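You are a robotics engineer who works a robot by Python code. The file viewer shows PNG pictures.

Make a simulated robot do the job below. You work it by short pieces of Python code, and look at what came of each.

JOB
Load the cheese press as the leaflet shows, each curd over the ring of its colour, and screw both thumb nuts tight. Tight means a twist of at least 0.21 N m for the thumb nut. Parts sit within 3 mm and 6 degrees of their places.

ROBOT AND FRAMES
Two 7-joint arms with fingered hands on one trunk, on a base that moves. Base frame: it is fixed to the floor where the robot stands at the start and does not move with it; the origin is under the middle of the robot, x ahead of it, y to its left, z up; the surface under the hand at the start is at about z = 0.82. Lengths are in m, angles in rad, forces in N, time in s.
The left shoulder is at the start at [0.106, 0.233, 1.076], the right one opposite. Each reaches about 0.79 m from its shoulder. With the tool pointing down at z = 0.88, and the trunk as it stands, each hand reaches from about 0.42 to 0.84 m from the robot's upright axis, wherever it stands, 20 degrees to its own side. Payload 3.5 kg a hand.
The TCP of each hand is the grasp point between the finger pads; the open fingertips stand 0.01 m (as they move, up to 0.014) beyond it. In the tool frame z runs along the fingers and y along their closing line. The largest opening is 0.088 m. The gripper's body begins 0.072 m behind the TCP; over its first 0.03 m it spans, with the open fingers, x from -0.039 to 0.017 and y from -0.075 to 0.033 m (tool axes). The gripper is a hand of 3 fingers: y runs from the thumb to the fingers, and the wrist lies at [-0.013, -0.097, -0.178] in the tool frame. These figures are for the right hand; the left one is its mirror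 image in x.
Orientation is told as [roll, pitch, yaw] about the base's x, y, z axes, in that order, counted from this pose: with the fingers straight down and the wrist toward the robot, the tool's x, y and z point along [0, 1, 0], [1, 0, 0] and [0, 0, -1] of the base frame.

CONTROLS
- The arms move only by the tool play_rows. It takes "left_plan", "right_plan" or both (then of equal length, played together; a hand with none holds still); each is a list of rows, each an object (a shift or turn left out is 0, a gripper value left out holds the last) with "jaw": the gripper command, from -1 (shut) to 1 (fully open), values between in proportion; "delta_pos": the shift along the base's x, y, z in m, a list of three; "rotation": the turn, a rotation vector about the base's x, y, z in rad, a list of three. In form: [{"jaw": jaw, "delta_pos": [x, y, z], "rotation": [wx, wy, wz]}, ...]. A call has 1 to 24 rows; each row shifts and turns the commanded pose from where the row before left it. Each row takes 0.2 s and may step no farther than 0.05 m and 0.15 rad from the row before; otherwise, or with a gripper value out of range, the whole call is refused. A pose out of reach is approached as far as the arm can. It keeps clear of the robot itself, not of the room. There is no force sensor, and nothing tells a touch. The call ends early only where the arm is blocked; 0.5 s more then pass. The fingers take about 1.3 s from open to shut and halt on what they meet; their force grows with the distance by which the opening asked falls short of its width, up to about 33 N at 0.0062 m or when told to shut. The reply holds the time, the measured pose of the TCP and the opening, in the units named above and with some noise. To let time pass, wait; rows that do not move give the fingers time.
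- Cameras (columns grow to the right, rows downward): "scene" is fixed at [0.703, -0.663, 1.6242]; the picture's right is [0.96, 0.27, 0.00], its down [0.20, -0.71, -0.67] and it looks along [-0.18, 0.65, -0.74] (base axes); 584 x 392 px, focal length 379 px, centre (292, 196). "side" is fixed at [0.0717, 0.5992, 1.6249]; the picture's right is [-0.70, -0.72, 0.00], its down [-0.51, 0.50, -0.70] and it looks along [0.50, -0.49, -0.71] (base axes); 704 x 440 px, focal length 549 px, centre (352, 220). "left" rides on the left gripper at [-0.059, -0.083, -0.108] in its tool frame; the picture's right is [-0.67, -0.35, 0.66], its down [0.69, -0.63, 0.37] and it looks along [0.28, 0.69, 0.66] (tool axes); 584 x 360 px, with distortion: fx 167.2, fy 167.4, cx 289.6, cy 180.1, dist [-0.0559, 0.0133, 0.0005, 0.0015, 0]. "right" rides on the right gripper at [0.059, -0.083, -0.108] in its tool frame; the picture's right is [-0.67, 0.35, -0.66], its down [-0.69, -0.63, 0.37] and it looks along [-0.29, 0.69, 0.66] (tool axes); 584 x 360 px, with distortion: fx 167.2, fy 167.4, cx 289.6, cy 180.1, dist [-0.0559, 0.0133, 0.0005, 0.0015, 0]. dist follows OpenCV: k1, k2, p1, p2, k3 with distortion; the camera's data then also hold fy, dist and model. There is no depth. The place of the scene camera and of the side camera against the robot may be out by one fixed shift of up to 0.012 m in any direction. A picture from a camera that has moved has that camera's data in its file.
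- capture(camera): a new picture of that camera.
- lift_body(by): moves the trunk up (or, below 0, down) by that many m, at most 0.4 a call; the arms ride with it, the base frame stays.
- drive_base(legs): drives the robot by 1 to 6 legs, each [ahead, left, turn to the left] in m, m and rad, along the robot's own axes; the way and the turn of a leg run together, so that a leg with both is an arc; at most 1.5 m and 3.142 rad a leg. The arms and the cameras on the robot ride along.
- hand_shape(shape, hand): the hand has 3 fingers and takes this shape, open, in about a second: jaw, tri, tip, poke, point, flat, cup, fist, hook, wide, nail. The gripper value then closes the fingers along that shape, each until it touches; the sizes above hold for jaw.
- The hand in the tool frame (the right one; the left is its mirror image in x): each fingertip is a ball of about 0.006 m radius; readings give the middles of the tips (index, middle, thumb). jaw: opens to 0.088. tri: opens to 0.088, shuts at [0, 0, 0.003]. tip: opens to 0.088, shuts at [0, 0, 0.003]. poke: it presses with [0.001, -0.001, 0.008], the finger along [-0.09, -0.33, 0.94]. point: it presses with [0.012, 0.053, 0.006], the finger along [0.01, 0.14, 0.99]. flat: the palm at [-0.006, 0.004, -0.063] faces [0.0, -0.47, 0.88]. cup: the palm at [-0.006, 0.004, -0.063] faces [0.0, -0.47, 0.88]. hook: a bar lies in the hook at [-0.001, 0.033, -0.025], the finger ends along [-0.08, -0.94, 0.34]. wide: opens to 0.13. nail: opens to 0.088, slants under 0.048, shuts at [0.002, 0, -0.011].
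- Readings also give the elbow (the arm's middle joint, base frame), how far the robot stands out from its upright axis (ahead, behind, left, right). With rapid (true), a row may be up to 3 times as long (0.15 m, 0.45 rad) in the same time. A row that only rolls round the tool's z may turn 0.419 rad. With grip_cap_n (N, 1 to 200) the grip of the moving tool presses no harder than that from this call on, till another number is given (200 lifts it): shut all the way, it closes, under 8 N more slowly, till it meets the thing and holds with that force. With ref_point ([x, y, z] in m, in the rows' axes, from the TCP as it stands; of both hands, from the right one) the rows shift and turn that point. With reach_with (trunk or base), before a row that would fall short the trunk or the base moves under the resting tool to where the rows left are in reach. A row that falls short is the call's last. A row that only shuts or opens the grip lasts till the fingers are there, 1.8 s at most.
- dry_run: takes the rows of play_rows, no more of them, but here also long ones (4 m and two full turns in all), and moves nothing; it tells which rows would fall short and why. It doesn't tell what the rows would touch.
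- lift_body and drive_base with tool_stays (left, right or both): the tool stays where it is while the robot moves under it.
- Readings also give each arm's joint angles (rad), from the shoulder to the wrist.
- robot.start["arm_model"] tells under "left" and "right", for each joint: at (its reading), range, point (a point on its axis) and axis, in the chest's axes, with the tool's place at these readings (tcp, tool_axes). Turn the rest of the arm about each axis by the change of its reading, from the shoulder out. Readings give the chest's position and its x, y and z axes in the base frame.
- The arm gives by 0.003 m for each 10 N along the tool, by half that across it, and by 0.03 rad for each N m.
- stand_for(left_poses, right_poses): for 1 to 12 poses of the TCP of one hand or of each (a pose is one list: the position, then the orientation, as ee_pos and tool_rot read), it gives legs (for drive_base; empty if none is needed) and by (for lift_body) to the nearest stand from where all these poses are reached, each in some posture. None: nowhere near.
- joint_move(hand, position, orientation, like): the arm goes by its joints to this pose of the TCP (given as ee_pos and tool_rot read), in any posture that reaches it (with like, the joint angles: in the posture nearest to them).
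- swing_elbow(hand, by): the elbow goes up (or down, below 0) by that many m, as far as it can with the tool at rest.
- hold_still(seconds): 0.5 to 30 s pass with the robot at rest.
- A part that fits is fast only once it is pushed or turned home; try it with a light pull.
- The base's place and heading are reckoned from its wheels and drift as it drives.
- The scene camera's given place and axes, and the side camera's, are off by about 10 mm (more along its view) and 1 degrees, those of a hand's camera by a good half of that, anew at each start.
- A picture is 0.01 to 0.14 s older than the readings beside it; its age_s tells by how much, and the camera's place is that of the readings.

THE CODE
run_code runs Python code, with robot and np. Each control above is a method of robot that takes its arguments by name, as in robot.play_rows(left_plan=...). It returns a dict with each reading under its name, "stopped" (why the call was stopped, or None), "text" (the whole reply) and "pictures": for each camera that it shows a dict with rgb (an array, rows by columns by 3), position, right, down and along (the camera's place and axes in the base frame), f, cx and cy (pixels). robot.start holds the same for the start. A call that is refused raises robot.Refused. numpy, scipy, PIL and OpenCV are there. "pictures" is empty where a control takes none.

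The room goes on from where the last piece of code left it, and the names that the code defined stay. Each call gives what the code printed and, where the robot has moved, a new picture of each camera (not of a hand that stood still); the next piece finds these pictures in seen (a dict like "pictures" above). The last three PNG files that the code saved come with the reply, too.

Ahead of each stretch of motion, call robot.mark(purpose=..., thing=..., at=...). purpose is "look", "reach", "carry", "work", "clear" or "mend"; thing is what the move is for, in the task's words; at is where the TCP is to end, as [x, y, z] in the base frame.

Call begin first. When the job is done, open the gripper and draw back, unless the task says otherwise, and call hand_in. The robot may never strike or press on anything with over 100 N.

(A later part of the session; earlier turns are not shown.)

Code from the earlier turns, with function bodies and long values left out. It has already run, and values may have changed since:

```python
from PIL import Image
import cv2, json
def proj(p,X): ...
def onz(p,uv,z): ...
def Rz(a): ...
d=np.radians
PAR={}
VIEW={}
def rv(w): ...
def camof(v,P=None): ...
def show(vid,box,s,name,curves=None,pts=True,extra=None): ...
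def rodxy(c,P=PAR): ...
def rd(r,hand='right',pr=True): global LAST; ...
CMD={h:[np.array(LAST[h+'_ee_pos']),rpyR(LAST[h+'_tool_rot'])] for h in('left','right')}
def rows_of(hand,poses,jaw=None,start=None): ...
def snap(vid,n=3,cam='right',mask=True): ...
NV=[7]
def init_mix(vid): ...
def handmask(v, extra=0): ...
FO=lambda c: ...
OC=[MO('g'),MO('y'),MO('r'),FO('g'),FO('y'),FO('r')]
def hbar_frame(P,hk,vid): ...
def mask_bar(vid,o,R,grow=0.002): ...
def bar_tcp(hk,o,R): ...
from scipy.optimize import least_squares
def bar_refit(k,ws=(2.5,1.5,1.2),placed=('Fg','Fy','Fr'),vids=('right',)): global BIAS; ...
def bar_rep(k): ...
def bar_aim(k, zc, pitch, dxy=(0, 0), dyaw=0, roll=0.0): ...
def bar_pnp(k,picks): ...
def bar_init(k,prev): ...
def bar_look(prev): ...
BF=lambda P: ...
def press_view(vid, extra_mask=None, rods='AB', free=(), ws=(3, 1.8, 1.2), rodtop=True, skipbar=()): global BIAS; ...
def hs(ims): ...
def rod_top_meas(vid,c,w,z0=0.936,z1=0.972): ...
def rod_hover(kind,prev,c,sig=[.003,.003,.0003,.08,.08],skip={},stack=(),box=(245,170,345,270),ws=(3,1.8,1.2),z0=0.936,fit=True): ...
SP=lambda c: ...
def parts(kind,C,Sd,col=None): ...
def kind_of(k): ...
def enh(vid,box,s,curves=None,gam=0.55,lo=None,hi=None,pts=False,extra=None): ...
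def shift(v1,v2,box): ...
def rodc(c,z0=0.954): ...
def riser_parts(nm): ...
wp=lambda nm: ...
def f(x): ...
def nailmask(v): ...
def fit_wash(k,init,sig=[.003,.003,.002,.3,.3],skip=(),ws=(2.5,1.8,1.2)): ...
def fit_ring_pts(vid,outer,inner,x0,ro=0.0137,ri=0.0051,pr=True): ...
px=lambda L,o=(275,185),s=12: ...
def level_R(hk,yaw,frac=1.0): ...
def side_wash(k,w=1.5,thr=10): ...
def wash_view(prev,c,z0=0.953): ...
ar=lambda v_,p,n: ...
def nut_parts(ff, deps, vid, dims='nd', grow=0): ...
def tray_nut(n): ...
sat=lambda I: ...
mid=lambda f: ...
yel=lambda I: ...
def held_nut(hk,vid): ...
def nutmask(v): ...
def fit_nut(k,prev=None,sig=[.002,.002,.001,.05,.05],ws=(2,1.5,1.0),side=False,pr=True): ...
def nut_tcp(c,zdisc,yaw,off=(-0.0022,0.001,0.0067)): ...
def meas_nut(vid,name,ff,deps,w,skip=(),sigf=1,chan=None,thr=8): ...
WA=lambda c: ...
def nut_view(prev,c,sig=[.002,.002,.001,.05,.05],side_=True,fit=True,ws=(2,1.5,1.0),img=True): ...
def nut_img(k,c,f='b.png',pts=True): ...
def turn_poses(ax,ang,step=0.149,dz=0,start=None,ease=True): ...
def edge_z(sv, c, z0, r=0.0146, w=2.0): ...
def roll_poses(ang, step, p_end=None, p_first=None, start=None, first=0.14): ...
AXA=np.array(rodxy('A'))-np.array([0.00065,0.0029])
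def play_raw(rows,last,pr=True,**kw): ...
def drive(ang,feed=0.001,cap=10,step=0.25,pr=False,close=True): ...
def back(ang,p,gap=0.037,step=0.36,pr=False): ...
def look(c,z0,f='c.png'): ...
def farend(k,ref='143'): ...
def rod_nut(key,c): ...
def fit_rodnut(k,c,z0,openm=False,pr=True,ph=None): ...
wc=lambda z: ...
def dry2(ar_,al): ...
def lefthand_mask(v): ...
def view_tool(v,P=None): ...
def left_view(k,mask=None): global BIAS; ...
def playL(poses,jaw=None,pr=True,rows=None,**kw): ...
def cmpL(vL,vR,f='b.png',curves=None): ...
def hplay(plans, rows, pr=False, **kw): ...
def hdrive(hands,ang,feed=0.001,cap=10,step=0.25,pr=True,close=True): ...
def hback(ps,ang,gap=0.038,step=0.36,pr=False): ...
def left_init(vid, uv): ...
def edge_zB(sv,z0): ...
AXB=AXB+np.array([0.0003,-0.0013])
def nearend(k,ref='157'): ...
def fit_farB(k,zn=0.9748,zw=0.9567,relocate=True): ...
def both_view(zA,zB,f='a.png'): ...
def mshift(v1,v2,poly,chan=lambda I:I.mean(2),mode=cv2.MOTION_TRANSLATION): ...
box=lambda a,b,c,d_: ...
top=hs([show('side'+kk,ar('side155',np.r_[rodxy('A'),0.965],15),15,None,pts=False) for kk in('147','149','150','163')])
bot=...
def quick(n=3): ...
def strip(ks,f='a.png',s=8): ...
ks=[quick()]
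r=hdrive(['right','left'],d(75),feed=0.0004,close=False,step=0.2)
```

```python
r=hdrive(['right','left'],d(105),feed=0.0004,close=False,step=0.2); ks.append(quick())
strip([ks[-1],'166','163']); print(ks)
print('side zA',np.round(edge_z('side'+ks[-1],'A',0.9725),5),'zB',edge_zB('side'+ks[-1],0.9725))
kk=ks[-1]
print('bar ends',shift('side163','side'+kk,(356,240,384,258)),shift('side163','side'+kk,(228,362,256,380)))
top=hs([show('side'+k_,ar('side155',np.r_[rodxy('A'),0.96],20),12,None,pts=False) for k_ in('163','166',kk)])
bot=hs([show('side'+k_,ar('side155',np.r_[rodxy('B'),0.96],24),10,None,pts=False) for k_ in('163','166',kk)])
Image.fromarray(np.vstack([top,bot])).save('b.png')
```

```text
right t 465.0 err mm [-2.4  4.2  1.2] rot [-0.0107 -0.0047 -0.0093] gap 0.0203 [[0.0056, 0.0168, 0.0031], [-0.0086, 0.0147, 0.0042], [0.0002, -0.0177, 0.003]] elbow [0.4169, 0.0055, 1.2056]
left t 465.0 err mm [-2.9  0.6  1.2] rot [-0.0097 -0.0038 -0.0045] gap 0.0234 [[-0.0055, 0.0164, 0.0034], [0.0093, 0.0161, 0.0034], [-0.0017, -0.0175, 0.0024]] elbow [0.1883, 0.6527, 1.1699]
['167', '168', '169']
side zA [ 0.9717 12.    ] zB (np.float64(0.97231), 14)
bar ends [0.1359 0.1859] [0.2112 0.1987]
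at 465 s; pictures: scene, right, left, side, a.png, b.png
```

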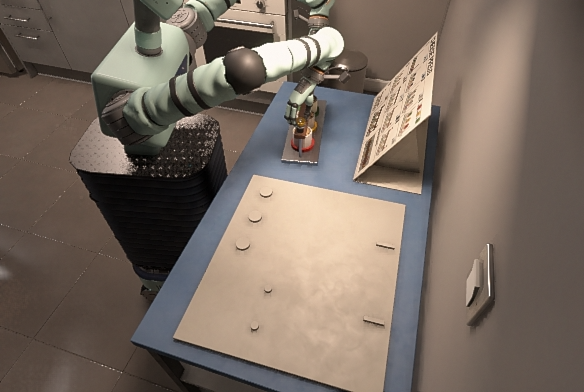

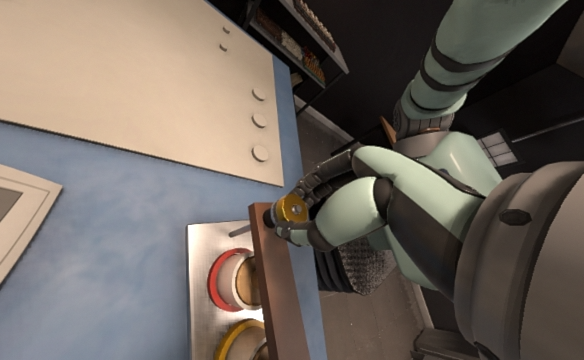

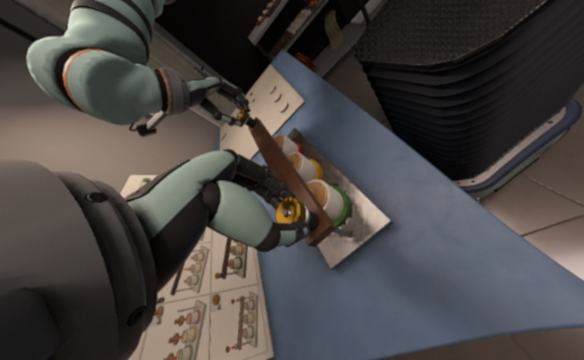

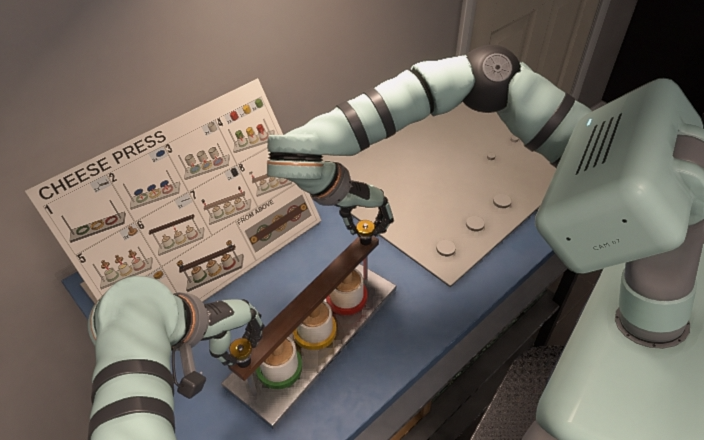

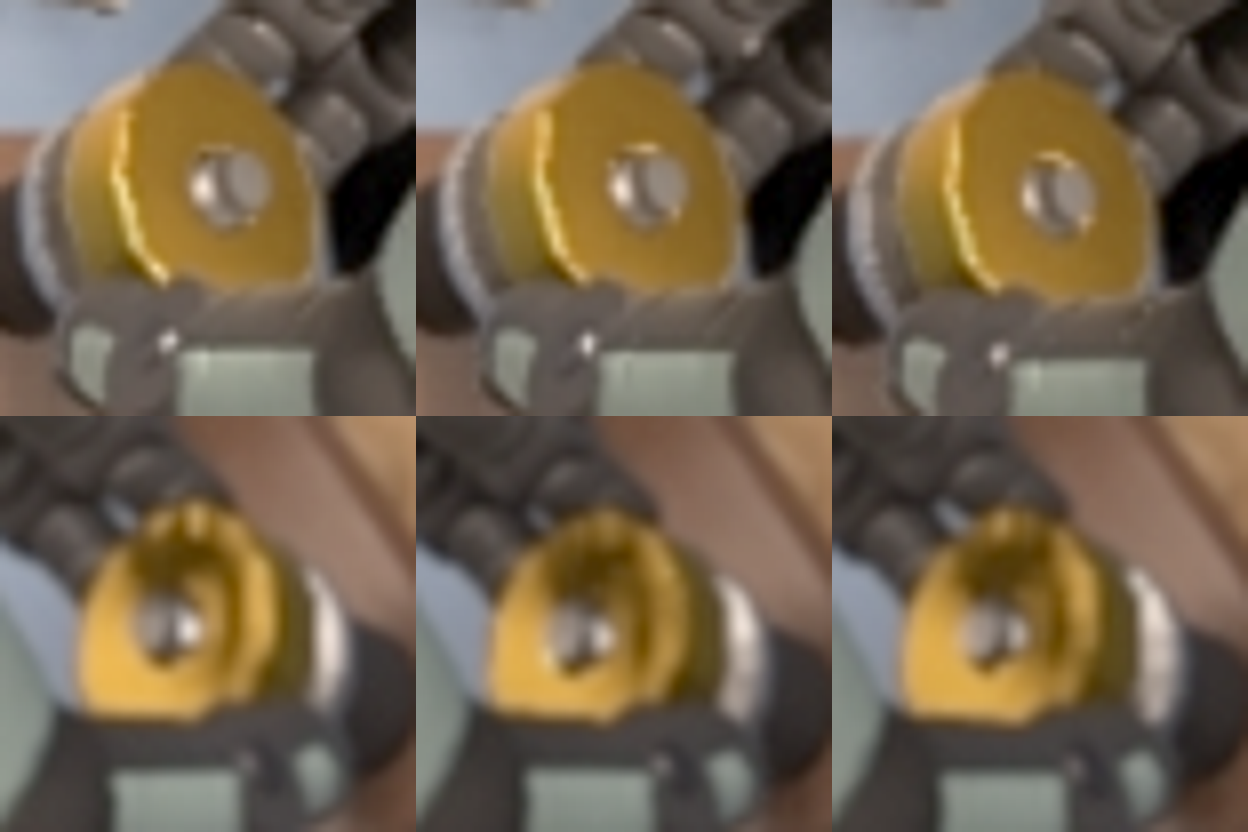

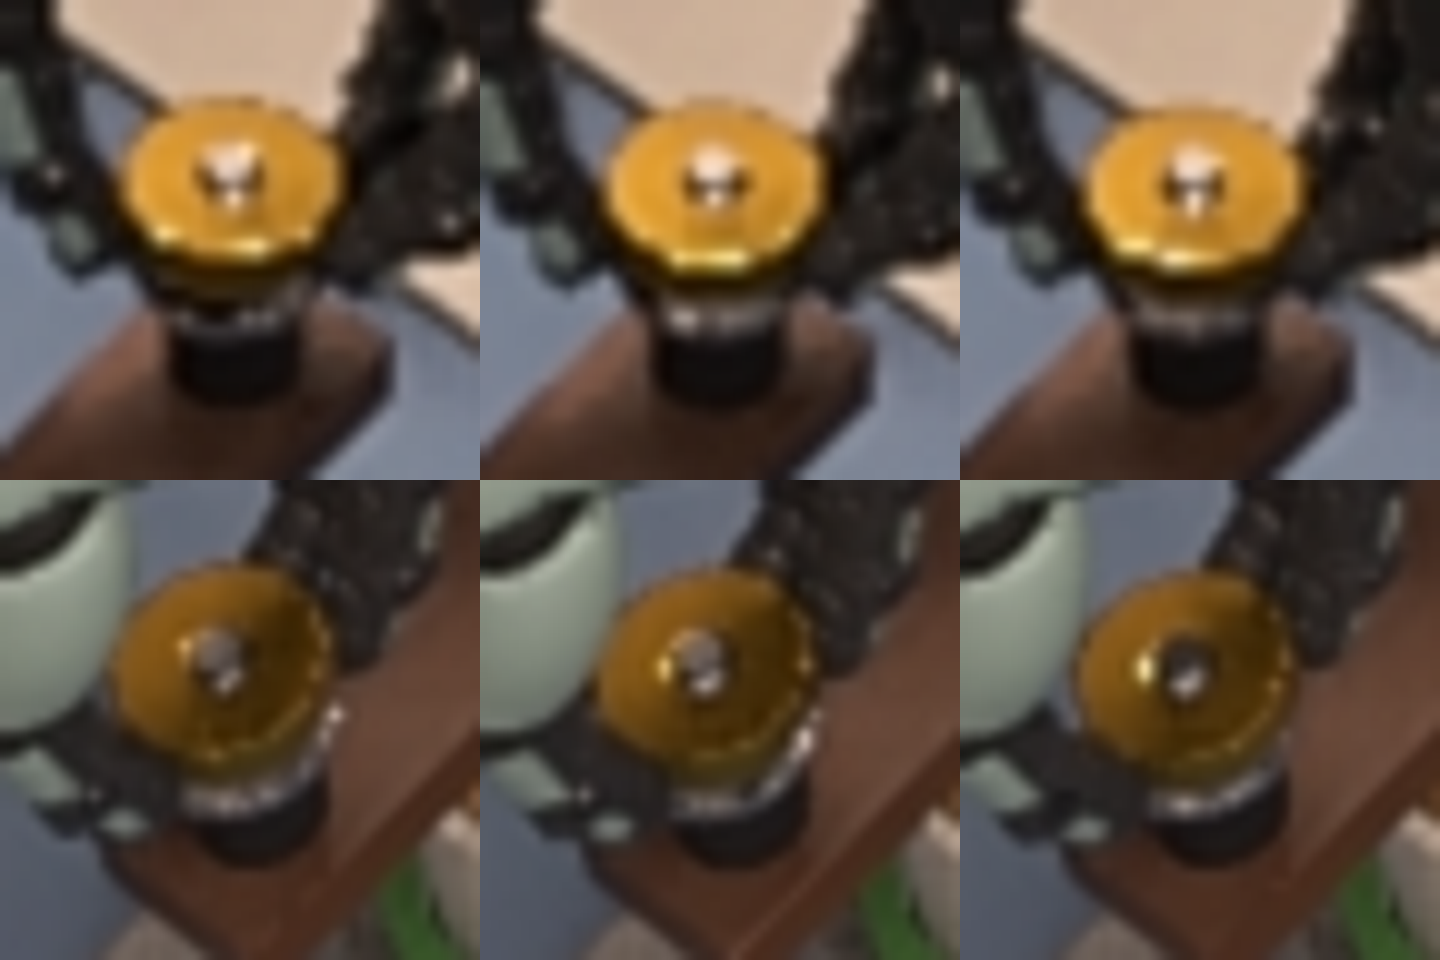

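```python
regs={'leaflet':(60,150,200,260),'tray corner':(430,255,470,290),'plate A end':(378,275,402,305),'plate B corner':(255,400,290,428),'bar A end':(356,240,384,258),'bar B end':(228,362,256,380),'bar mid':(290,280,325,305),'mould y':(300,315,338,345),'mould g':(262,350,300,385),'mould r':(332,280,366,312)}
for k_ in('163','166','169'):
    print(k_,{n:shift('side162' if 0 else 'side163','side'+k_,b).round(2).tolist() for n,b in regs.items()})
print('vs 151/143', {n:shift('side143','side169',b).round(2).tolist() for n,b in regs.items() if n not in('leaflet','bar B end')})
Image.fromarray(hs([show('side'+k_,(215,205,410,430),4,None,pts=False) for k_ in('163','169')])).save('a.png')
```

```text
163 {'leaflet': [0.0, 0.0], 'tray corner': [0.0, 0.0], 'plate A end': [-0.0, 0.0], 'plate B corner': [0.0, -0.0], 'bar A end': [0.0, -0.0], 'bar B end': [-0.0, 0.0], 'bar mid': [-0.0, 0.0], 'mould y': [-0.0, 0.0], 'mould g': [-0.0, -0.0], 'mould r': [0.0, -0.0]}
166 {'leaflet': [0.0, -0.0], 'tray corner': [-0.019999999552965164, -0.009999999776482582], 'plate A end': [0.05999999865889549, 0.05000000074505806], 'plate B corner': [0.05000000074505806, 0.10999999940395355], 'bar A end': [0.1599999964237213, 0.12999999523162842], 'bar B end': [0.4099999964237213, 0.28999999165534973], 'bar mid': [0.23000000417232513, 0.15000000596046448], 'mould y': [0.029999999329447746, 0.0], 'mould g': [0.12999999523162842, 0.14000000059604645], 'mould r': [0.1599999964237213, 0.10000000149011612]}
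169 {'leaflet': [0.0, -0.0], 'tray corner': [-0.009999999776482582, -0.009999999776482582], 'plate A end': [0.07999999821186066, 0.05999999865889549], 'plate B corner': [0.029999999329447746, 0.07000000029802322], 'bar A end': [0.14000000059604645, 0.1899999976158142], 'bar B end': [0.20999999344348907, 0.20000000298023224], 'bar mid': [0.14000000059604645, 0.10999999940395355], 'mould y': [0.0, 0.019999999552965164], 'mould g': [0.10000000149011612, 0.11999999731779099], 'mould r': [0.07999999821186066, 0.03999999910593033]}
vs 151/143 {'tray corner': [-0.019999999552965164, -0.019999999552965164], 'plate A end': [0.05999999865889549, -0.27000001072883606], 'plate B corner': [-0.27000001072883606, -0.05000000074505806], 'bar A end': [0.05000000074505806, -0.15000000596046448], 'bar mid': [-1.5800000429153442, 1.940000057220459], 'mould y': [-0.6399999856948853, 1.399999976158142], 'mould g': [-0.17000000178813934, 0.12999999523162842], 'mould r': [-0.1899999976158142, -0.10999999940395355]}
at 465 s; pictures: a.png
```

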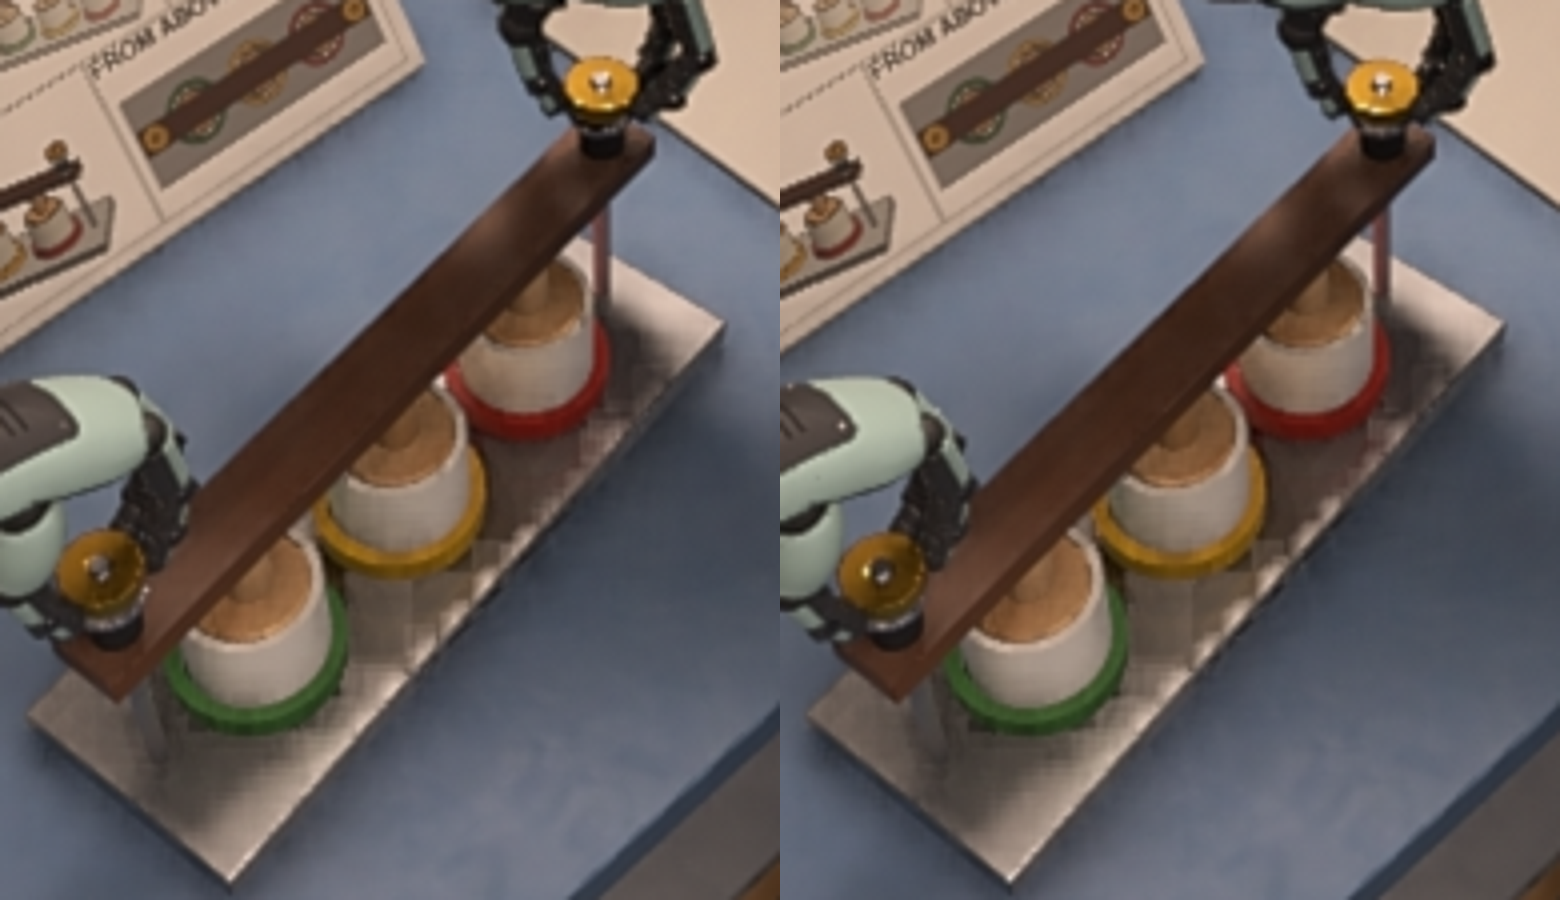

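```python
r=hback({'right':np.r_[AXA,0.9674],'left':np.r_[AXB,0.9678]},np.pi,pr=True)
k=quick(4)
strip([k,'167','164'])
vid='right'+k; init_mix(vid); press_view(vid,extra_mask=[(*rodxy(c_),0.933,0.976,0.016) for c_ in 'AB'])
fit_rodnut(k,'A',0.971,True)
Image.fromarray(hs([enh(v_,ar(v_,np.r_[rodxy('B'),0.958],25),12,gam=0.6,lo=0,hi=200) for v_ in('right157',vid)])).save('b.png')
```

```text
right t 468.6 err mm [0.4 4.4 1.1] rot [ 0.0116 -0.0008 -0.0049] gap 0.0383 [[0.0055, 0.0248, 0.0035], [-0.0082, 0.0248, 0.0025], [-0.0003, -0.0263, 0.0017]] elbow [0.3885, -0.1909, 1.2085]
left t 468.6 err mm [-2.1 -0.2  0.7] rot [ 0.0002 -0.002  -0.0001] gap 0.0363 [[-0.0055, 0.025, 0.003], [0.0085, 0.0249, 0.0028], [-0.0004, -0.026, 0.0031]] elbow [0.2493, 0.4837, 1.3061]
right170 0.218 tcp [0.4958 0.1709 0.9674] [0.0003 0.0002 0.0002] bias [ 0.0005  0.0015 -0.      0.0094 -0.0031 -0.0064]
170 [ 0.97    0.4631  0.     -0.    ] tip [-0.0004 -0.0005] top-tip mm -3.89 phase deg 26.5 0.17
at 469 s; pictures: scene, right, left, side, a.png, b.png
```

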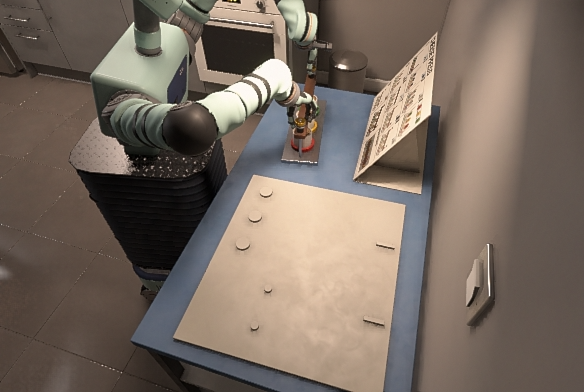

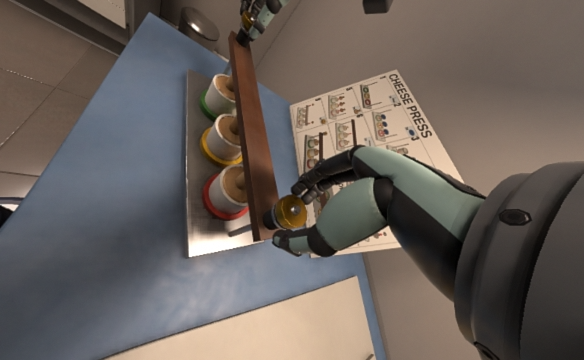

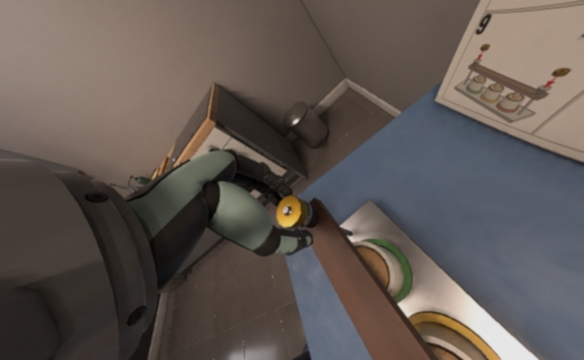

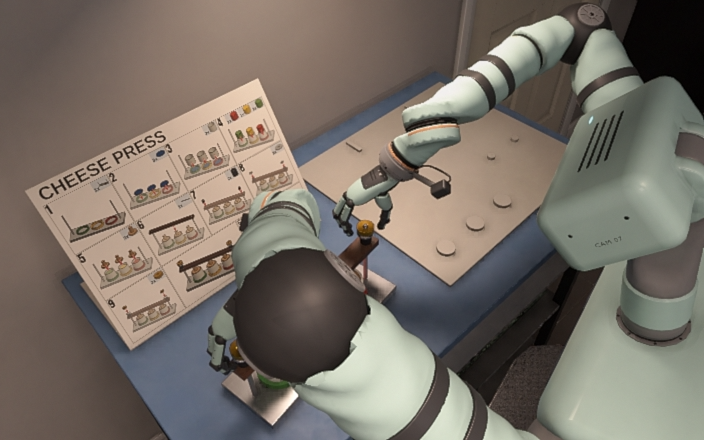

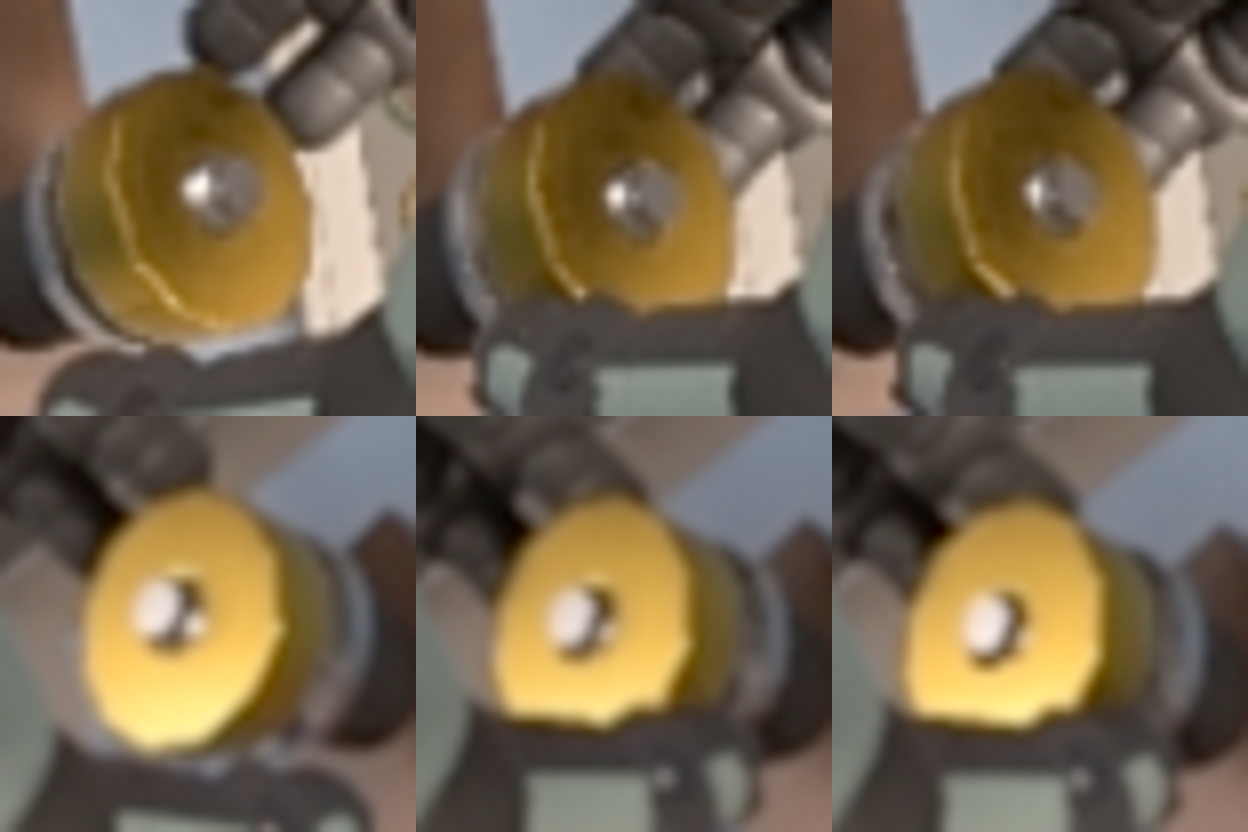

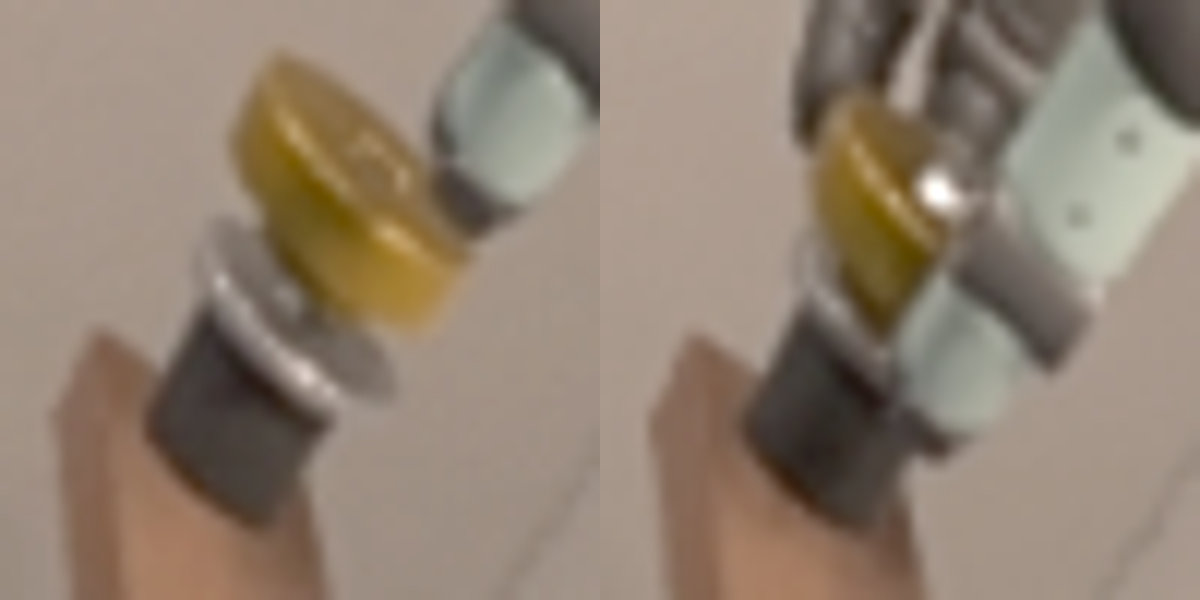

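```python
r=rd(robot.play_rows(right_plan=[{'jaw':-1.0}],left_plan=[{'jaw':-1.0}],grip_cap_n=10),pr=False)
print(r['right_fingertips'],r['left_fingertips'],r['right_tool_rot'],r['left_tool_rot'])
ks=[quick()]
r=hdrive(['right','left'],d(75),feed=0.0003,close=False,step=0.2); ks.append(quick())
strip(ks+['167','168']); print(ks)
```

```text
[[0.0049, 0.0159, 0.0043], [-0.0103, 0.0135, 0.0032], [-0.0009, -0.019, 0.0028]] [[-0.0053, 0.0163, 0.0028], [0.0102, 0.0155, 0.0029], [0.0, -0.0179, 0.0019]] [0.006, -0.01, 0.955] [0.001, -0.001, 1.654]
right t 473.0 err mm [-0.   2.   0.5] rot [ 0.0043 -0.0058  0.0011] gap 0.0196 [[0.0051, 0.0147, 0.0034], [-0.0091, 0.0148, 0.0032], [-0.0021, -0.0195, 0.0018]] elbow [0.397, -0.0766, 1.251]
left t 473.0 err mm [-2.3  0.2  0. ] rot [ 0.0025  0.002  -0.0001] gap 0.023 [[-0.0053, 0.0163, 0.0028], [0.0102, 0.0155, 0.0029], [-0.0003, -0.0181, 0.003]] elbow [0.1704, 0.6282, 1.2375]
['171', '172']
at 473 s; pictures: scene, right, left, side, a.png
```

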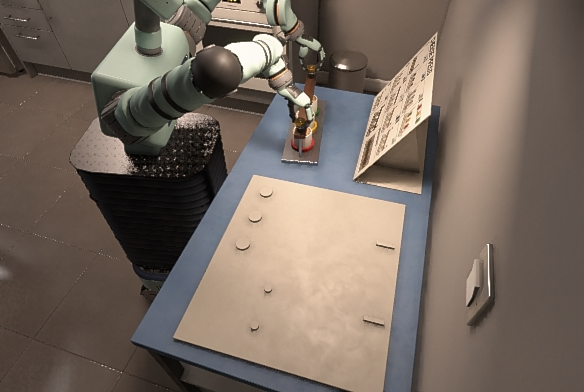

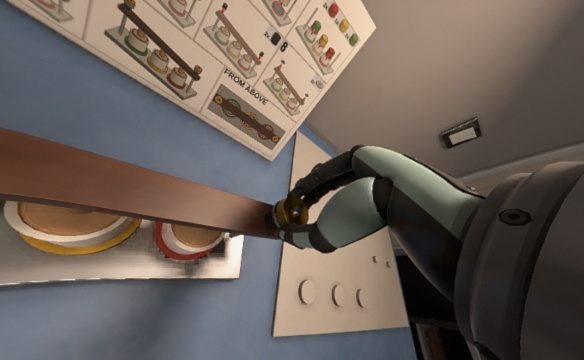

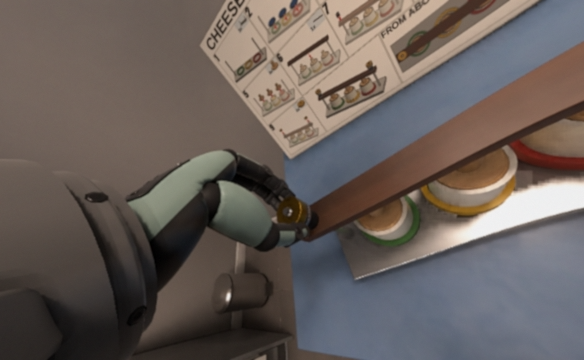

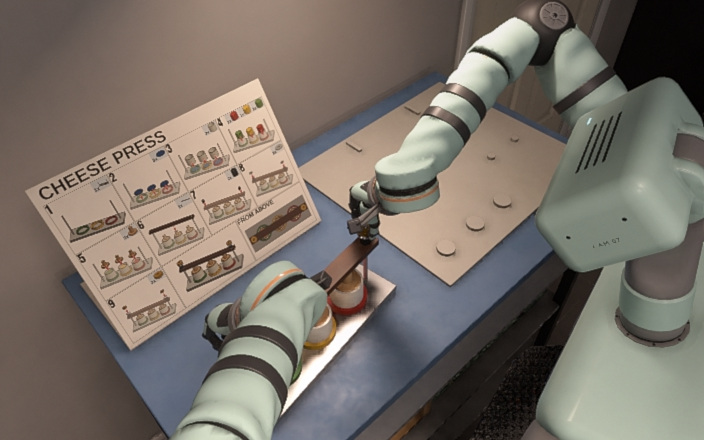

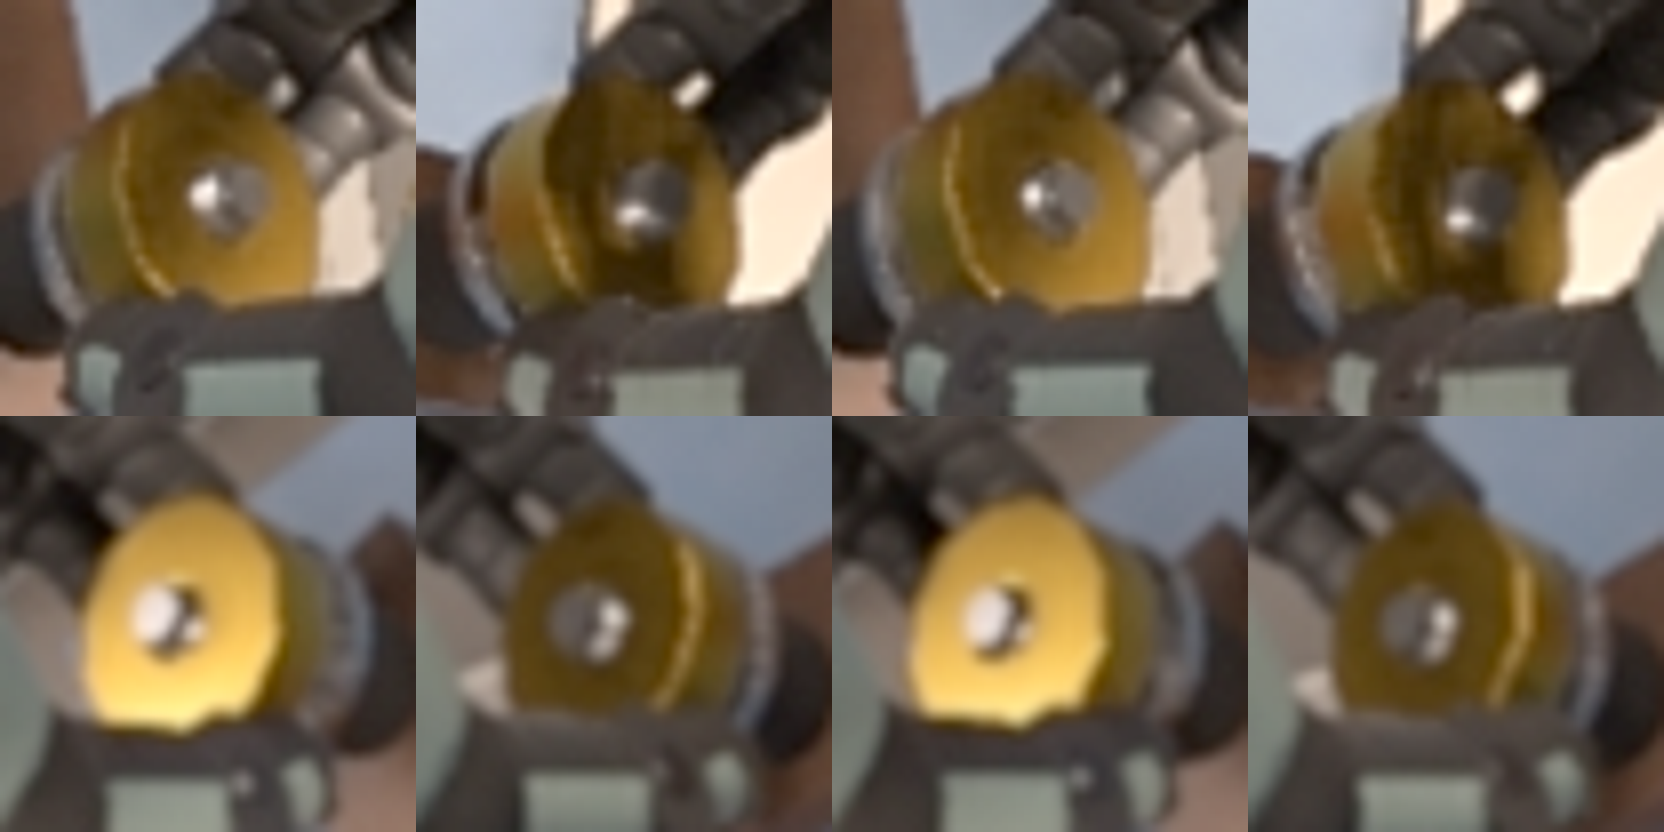

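```python
def relpose(v1,v2,pr=True):
    # small change of the hand's pose between two pictures from the same stand, from the still surroundings
    a,b=VIEW[v1],VIEW[v2]; A=cv2.cvtColor(a['rgb'],cv2.COLOR_RGB2GRAY); B=cv2.cvtColor(b['rgb'],cv2.COLOR_RGB2GRAY)
    m=np.full(A.shape,255,np.uint8); t={'img':a['img'],'reading':a['reading']}
    (lefthand_mask if a['cam']=='left' else handmask)(t); m[cv2.dilate(t['mask'].astype(np.uint8),np.ones((21,21),np.uint8))>0]=0
    p=cv2.goodFeaturesToTrack(A,500,0.01,6,mask=m,blockSize=5)
    p2,st,er=cv2.calcOpticalFlowPyrLK(A,B,p,None,winSize=(13,13),maxLevel=2); p3,st2,_=cv2.calcOpticalFlowPyrLK(B,A,p2,None,winSize=(13,13),maxLevel=2)
    ok=(st.ravel()>0)&(np.linalg.norm((p3-p)[:,0],axis=1)<0.1); p=p[ok,0]+0.5; p2=p2[ok,0]+0.5
    q=camof(a); X=[];U=[];U0=[]
    for u,u2 in zip(p,p2):
        Y=onz(q,u,0.825)[0]; dr=Y-q['position']
        if (dr@q['R'][:,2])<0: dr=-dr
        dr/=np.linalg.norm(dr)
        s=(0.825-q['position'][2])/dr[2] if dr[2]<-1e-3 else 9
        Y=q['position']+s*dr
        # the leaflet's plane
        n=np.array([0.866,0,-0.5]); sl=((np.array([0.667,0.126,0.825])-q['position'])@n)/(dr@n); Z=q['position']+sl*dr
        if sl>0 and sl<s and 0.12<Z[1]<0.55 and Z[2]<1.09: Y=Z
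        elif not(0.36<Y[0]<0.95 and -0.45<Y[1]<0.62): Y=q['position']+dr*1.2
        elif 0.41<Y[0]<0.56 and 0.13<Y[1]<0.5: continue
        X.append(Y);U.append(u2);U0.append(u)
    X=np.array(X);U=np.array(U);U0=np.array(U0); base=proj(q,X); T0=view_tool(v1)[0]
    def f(x):
        q2=dict(q); Rm=rv(x[3:]); q2['position']=T0+x[:3]+Rm@(q['position']-T0); q2['R']=Rm@q['R']
        return ((proj(q2,X)-base)-(U-U0)).ravel()
    s=least_squares(f,np.zeros(6),loss='cauchy',f_scale=0.12,x_scale=0.001); 
    if pr: print(v1,v2,len(X),'shift mm',(s.x[:3]*1000).round(2),'turn mrad',(s.x[3:]*1000).round(2),'res',np.median(np.abs(s.fun)).round(3))
    return s.x
for a_,b_ in(('168','172'),('167','171'),('164','167'),('163','166'),('166','169')):
    relpose('right'+a_,'right'+b_); relpose('left'+a_,'left'+b_)
for kk in('167','168','171','172'):
    vid='right'+kk; init_mix(vid); press_view(vid,extra_mask=[(*rodxy(c_),0.933,0.976,0.016) for c_ in 'AB']); fit_rodnut(kk,'A',0.9705)
```

```text
right168 right172 197 shift mm [-0.48  0.18 -0.73] turn mrad [-1.58  2.6   7.66] res 0.052
left168 left172 170 shift mm [ 0.01  0.82 -0.86] turn mrad [-3.26 -0.64  2.97] res 0.051
right167 right171 101 shift mm [-0.81  0.09  0.37] turn mrad [ 4.56 -5.31 -2.62] res 0.061
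left167 left171 53 shift mm [-1.06 -0.3  -0.32] turn mrad [-1.99 -2.59 -3.53] res 0.132
right164 right167 109 shift mm [-0.03  0.6  -0.33] turn mrad [ 2.25  1.74 -0.61] res 0.049
left164 left167 63 shift mm [ 0.2  -0.59 -0.02] turn mrad [-0.39  0.58  0.06] res 0.115
right163 right166 77 shift mm [-1.43  1.82 -1.9 ] turn mrad [ -6.9  -12.11  10.17] res 0.402
left163 left166 196 shift mm [-0.48 -0.52 -0.6 ] turn mrad [ 1.02 -1.2   6.56] res 0.184
right166 right169 96 shift mm [-0.19  0.01 -0.33] turn mrad [-5.33  4.67 -0.1 ] res 0.159
left166 left169 181 shift mm [ 1.09  0.75 -0.17] turn mrad [-6.12  2.05 -4.69] res 0.228
right167 0.225 tcp [0.4956 0.172  0.9679] [0.0003 0.0002 0.0002] bias [ 0.0003  0.0026 -0.0001  0.005   0.0036 -0.003 ]
167 [ 0.9712  0.4453 -0.0001  0.0002] tip [ 0.0002 -0.0003] top-tip mm -3.29 phase deg 25.5 0.23
right168 0.234 tcp [0.4953 0.1729 0.9679] [0.0002 0.0003 0.0002] bias [-0.0001  0.0035  0.0003  0.004  -0.0116 -0.0069]
168 [ 0.971  -0.0562 -0.0003 -0.0002] tip [-0.0006  0.0001] top-tip mm -3.04 phase deg 26.8 0.2
right171 0.198 tcp [0.4952 0.1718 0.9673] [0.0003 0.0002 0.0002] bias [-0.0001  0.0024 -0.0001  0.0107 -0.0032 -0.0045]
171 [ 0.9705  0.0183 -0.0001  0.0001] tip [-0.0001 -0.0001] top-tip mm -3.84 phase deg 1.1 0.16
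right172 0.272 tcp [0.4949 0.1728 0.9667] [0.0002 0.0003 0.0002] bias [-0.0004  0.0033 -0.0004  0.0037 -0.0088  0.0023]
172 [ 0.9703  0.4251 -0.0005 -0.0002] tip [-0.0007 -0.    ] top-tip mm -3.87 phase deg 24.4 0.17
at 473 s; pictures: none, as the robot has not moved
```

```python
def small(hands,ang,cap=10,n=2,pr=True):
    P={h:[(CMD[h][0].copy(),Rz(-ang*(i+1)/n)@CMD[h][1]) for i in range(n)] for h in hands}
    return hplay(P,{h:rows_of(h,P[h]) for h in hands},pr,grip_cap_n=cap)
def sidestrip(ks,f='b.png'):
    s=1800/len(ks) if len(ks)>4 else 450
    top=hs([show('side'+k_,ar('side155',np.r_[rodxy('A'),0.966],15),s/30,None,pts=False) for k_ in ks])
    bot=hs([show('side'+k_,ar('side155',np.r_[rodxy('B'),0.966],18),s/36,None,pts=False) for k_ in ks])
    w=min(top.shape[1],bot.shape[1]); Image.fromarray(np.vstack([top[:,:w],bot[:,:w]])).save(f)
r=hdrive(['right','left'],d(75),feed=0.0002,close=False,step=0.2); ks=[quick()]
r=small(['right','left'],d(15)); ks.append(quick())
strip(ks+['169']); sidestrip(ks+['169']); print(ks)
```

```text
right t 475.1 err mm [1.2 1.8 0.1] rot [-0.0114 -0.004  -0.0039] gap 0.0185 [[0.0043, 0.0083, 0.0016], [-0.0086, 0.0184, 0.0039], [0.0048, -0.012, 0.0009]] elbow [0.4009, 0.0071, 1.2287]
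left t 475.1 err mm [-1.2 -0.9  0.2] rot [-0.007   0.0012  0.0019] gap 0.0216 [[-0.0053, 0.0163, 0.0028], [0.0091, 0.0162, 0.0023], [-0.0001, -0.0182, 0.002]] elbow [0.1505, 0.6684, 1.1829]
right t 476.0 err mm [-0.3  1.4  0.5] rot [-0.0089 -0.001  -0.0041] gap 0.0167 [[0.0049, 0.0062, 0.0], [-0.0085, 0.0194, 0.0053], [0.0031, -0.0082, 0.0003]] elbow [0.4073, 0.0088, 1.2179]
left t 476.0 err mm [-1.2 -1.   0.5] rot [-0.0066 -0.0024 -0.0023] gap 0.0208 [[-0.0044, 0.0155, 0.003], [0.0091, 0.0162, 0.0023], [0.0004, -0.0192, 0.0032]] elbow [0.1698, 0.6644, 1.1749]
['173', '174']
at 476 s; pictures: scene, right, left, side, a.png, b.png
```

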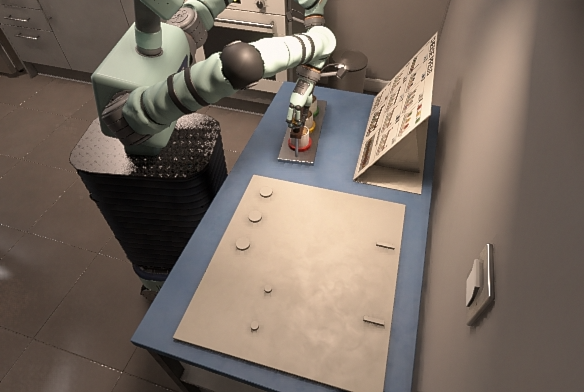

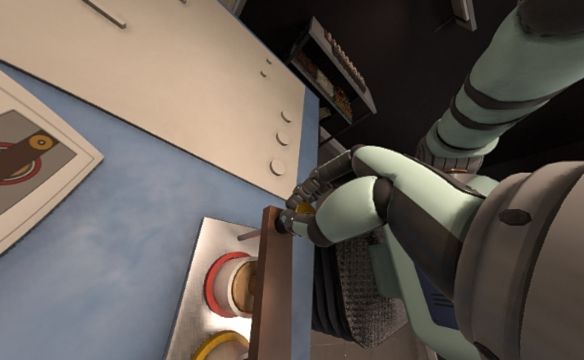

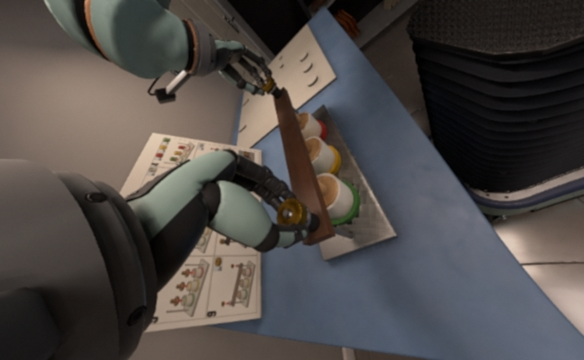

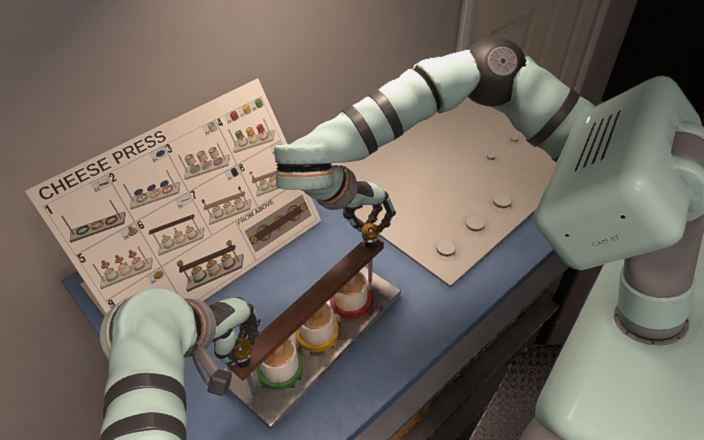

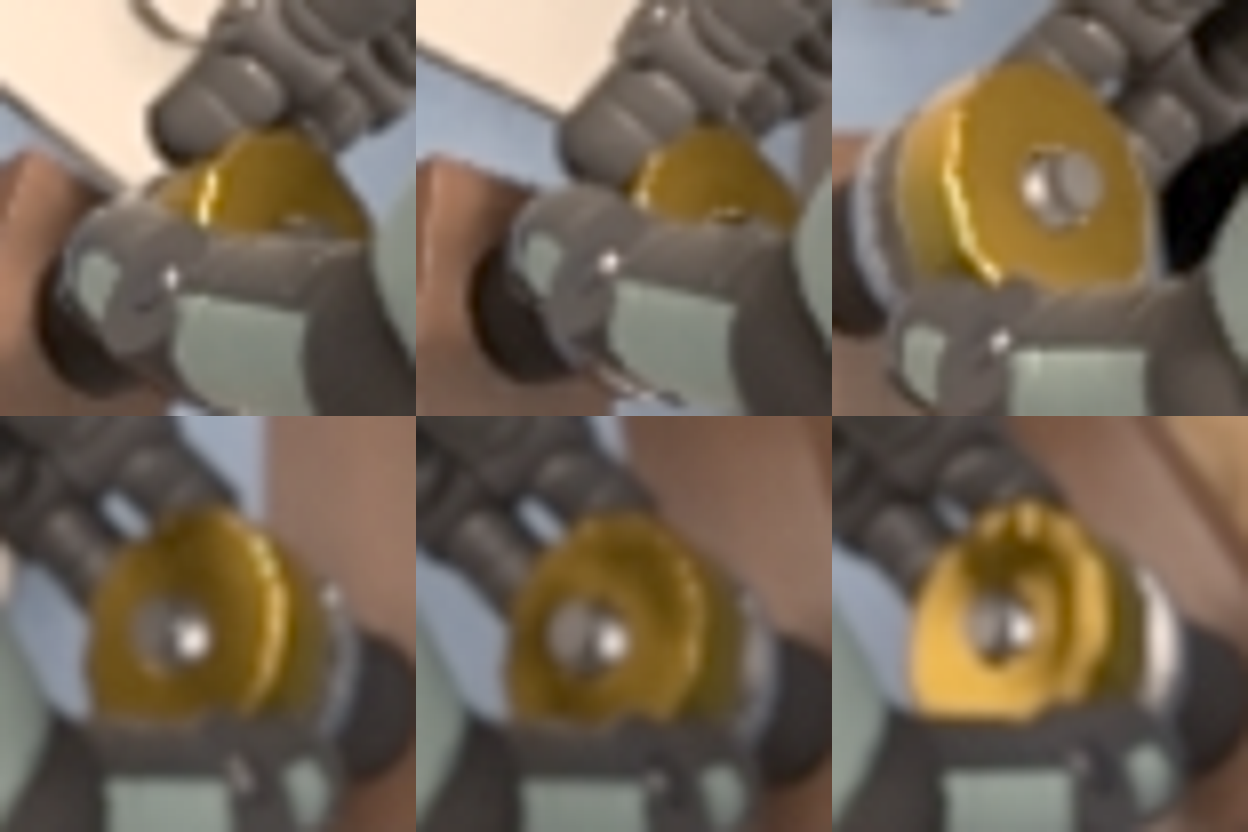

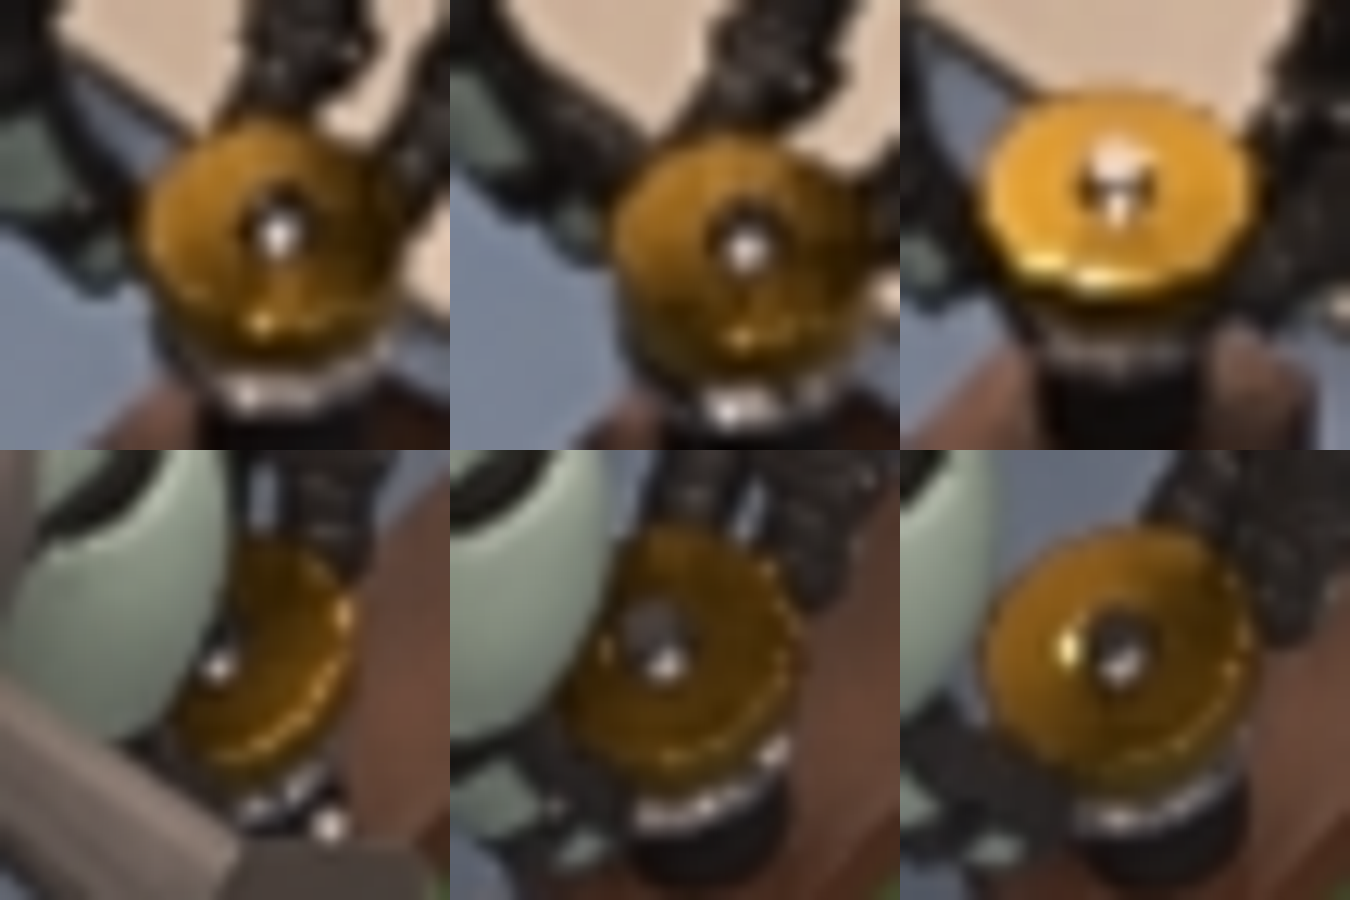

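```python
print(PAR['press'],PAR['BAR'],PAR['pd'],OC, SP('A'))
Image.fromarray(hs([show('side'+k_,(215,205,410,430),4,None,pts=False) for k_ in('169','174')])).save('a.png')
```

```text
[0.4776 0.3112 1.7021] [0.4782 0.3112 0.9328 0.0002 0.0003 0.1294] [0.0851 0.1401 0.8335 0.9723] [(np.float64(0.46621760496352493), np.float64(0.3955912517755157), 0.847, 0.887, 0.029), (np.float64(0.47739237086416225), np.float64(0.31123333038918977), 0.847, 0.887, 0.029), (np.float64(0.48856713676479957), np.float64(0.22687540900286385), 0.847, 0.887, 0.029), (np.float64(0.46621760496352493), np.float64(0.3955912517755157), 0.885, 0.92, 0.011), (np.float64(0.47739237086416225), np.float64(0.31123333038918977), 0.885, 0.92, 0.011), (np.float64(0.48856713676479957), np.float64(0.22687540900286385), 0.885, 0.92, 0.011)] (np.float64(0.4959889882865716), np.float64(0.17230349914694765), 0.933, 0.953, 0.0105)
at 476 s; pictures: a.png
```

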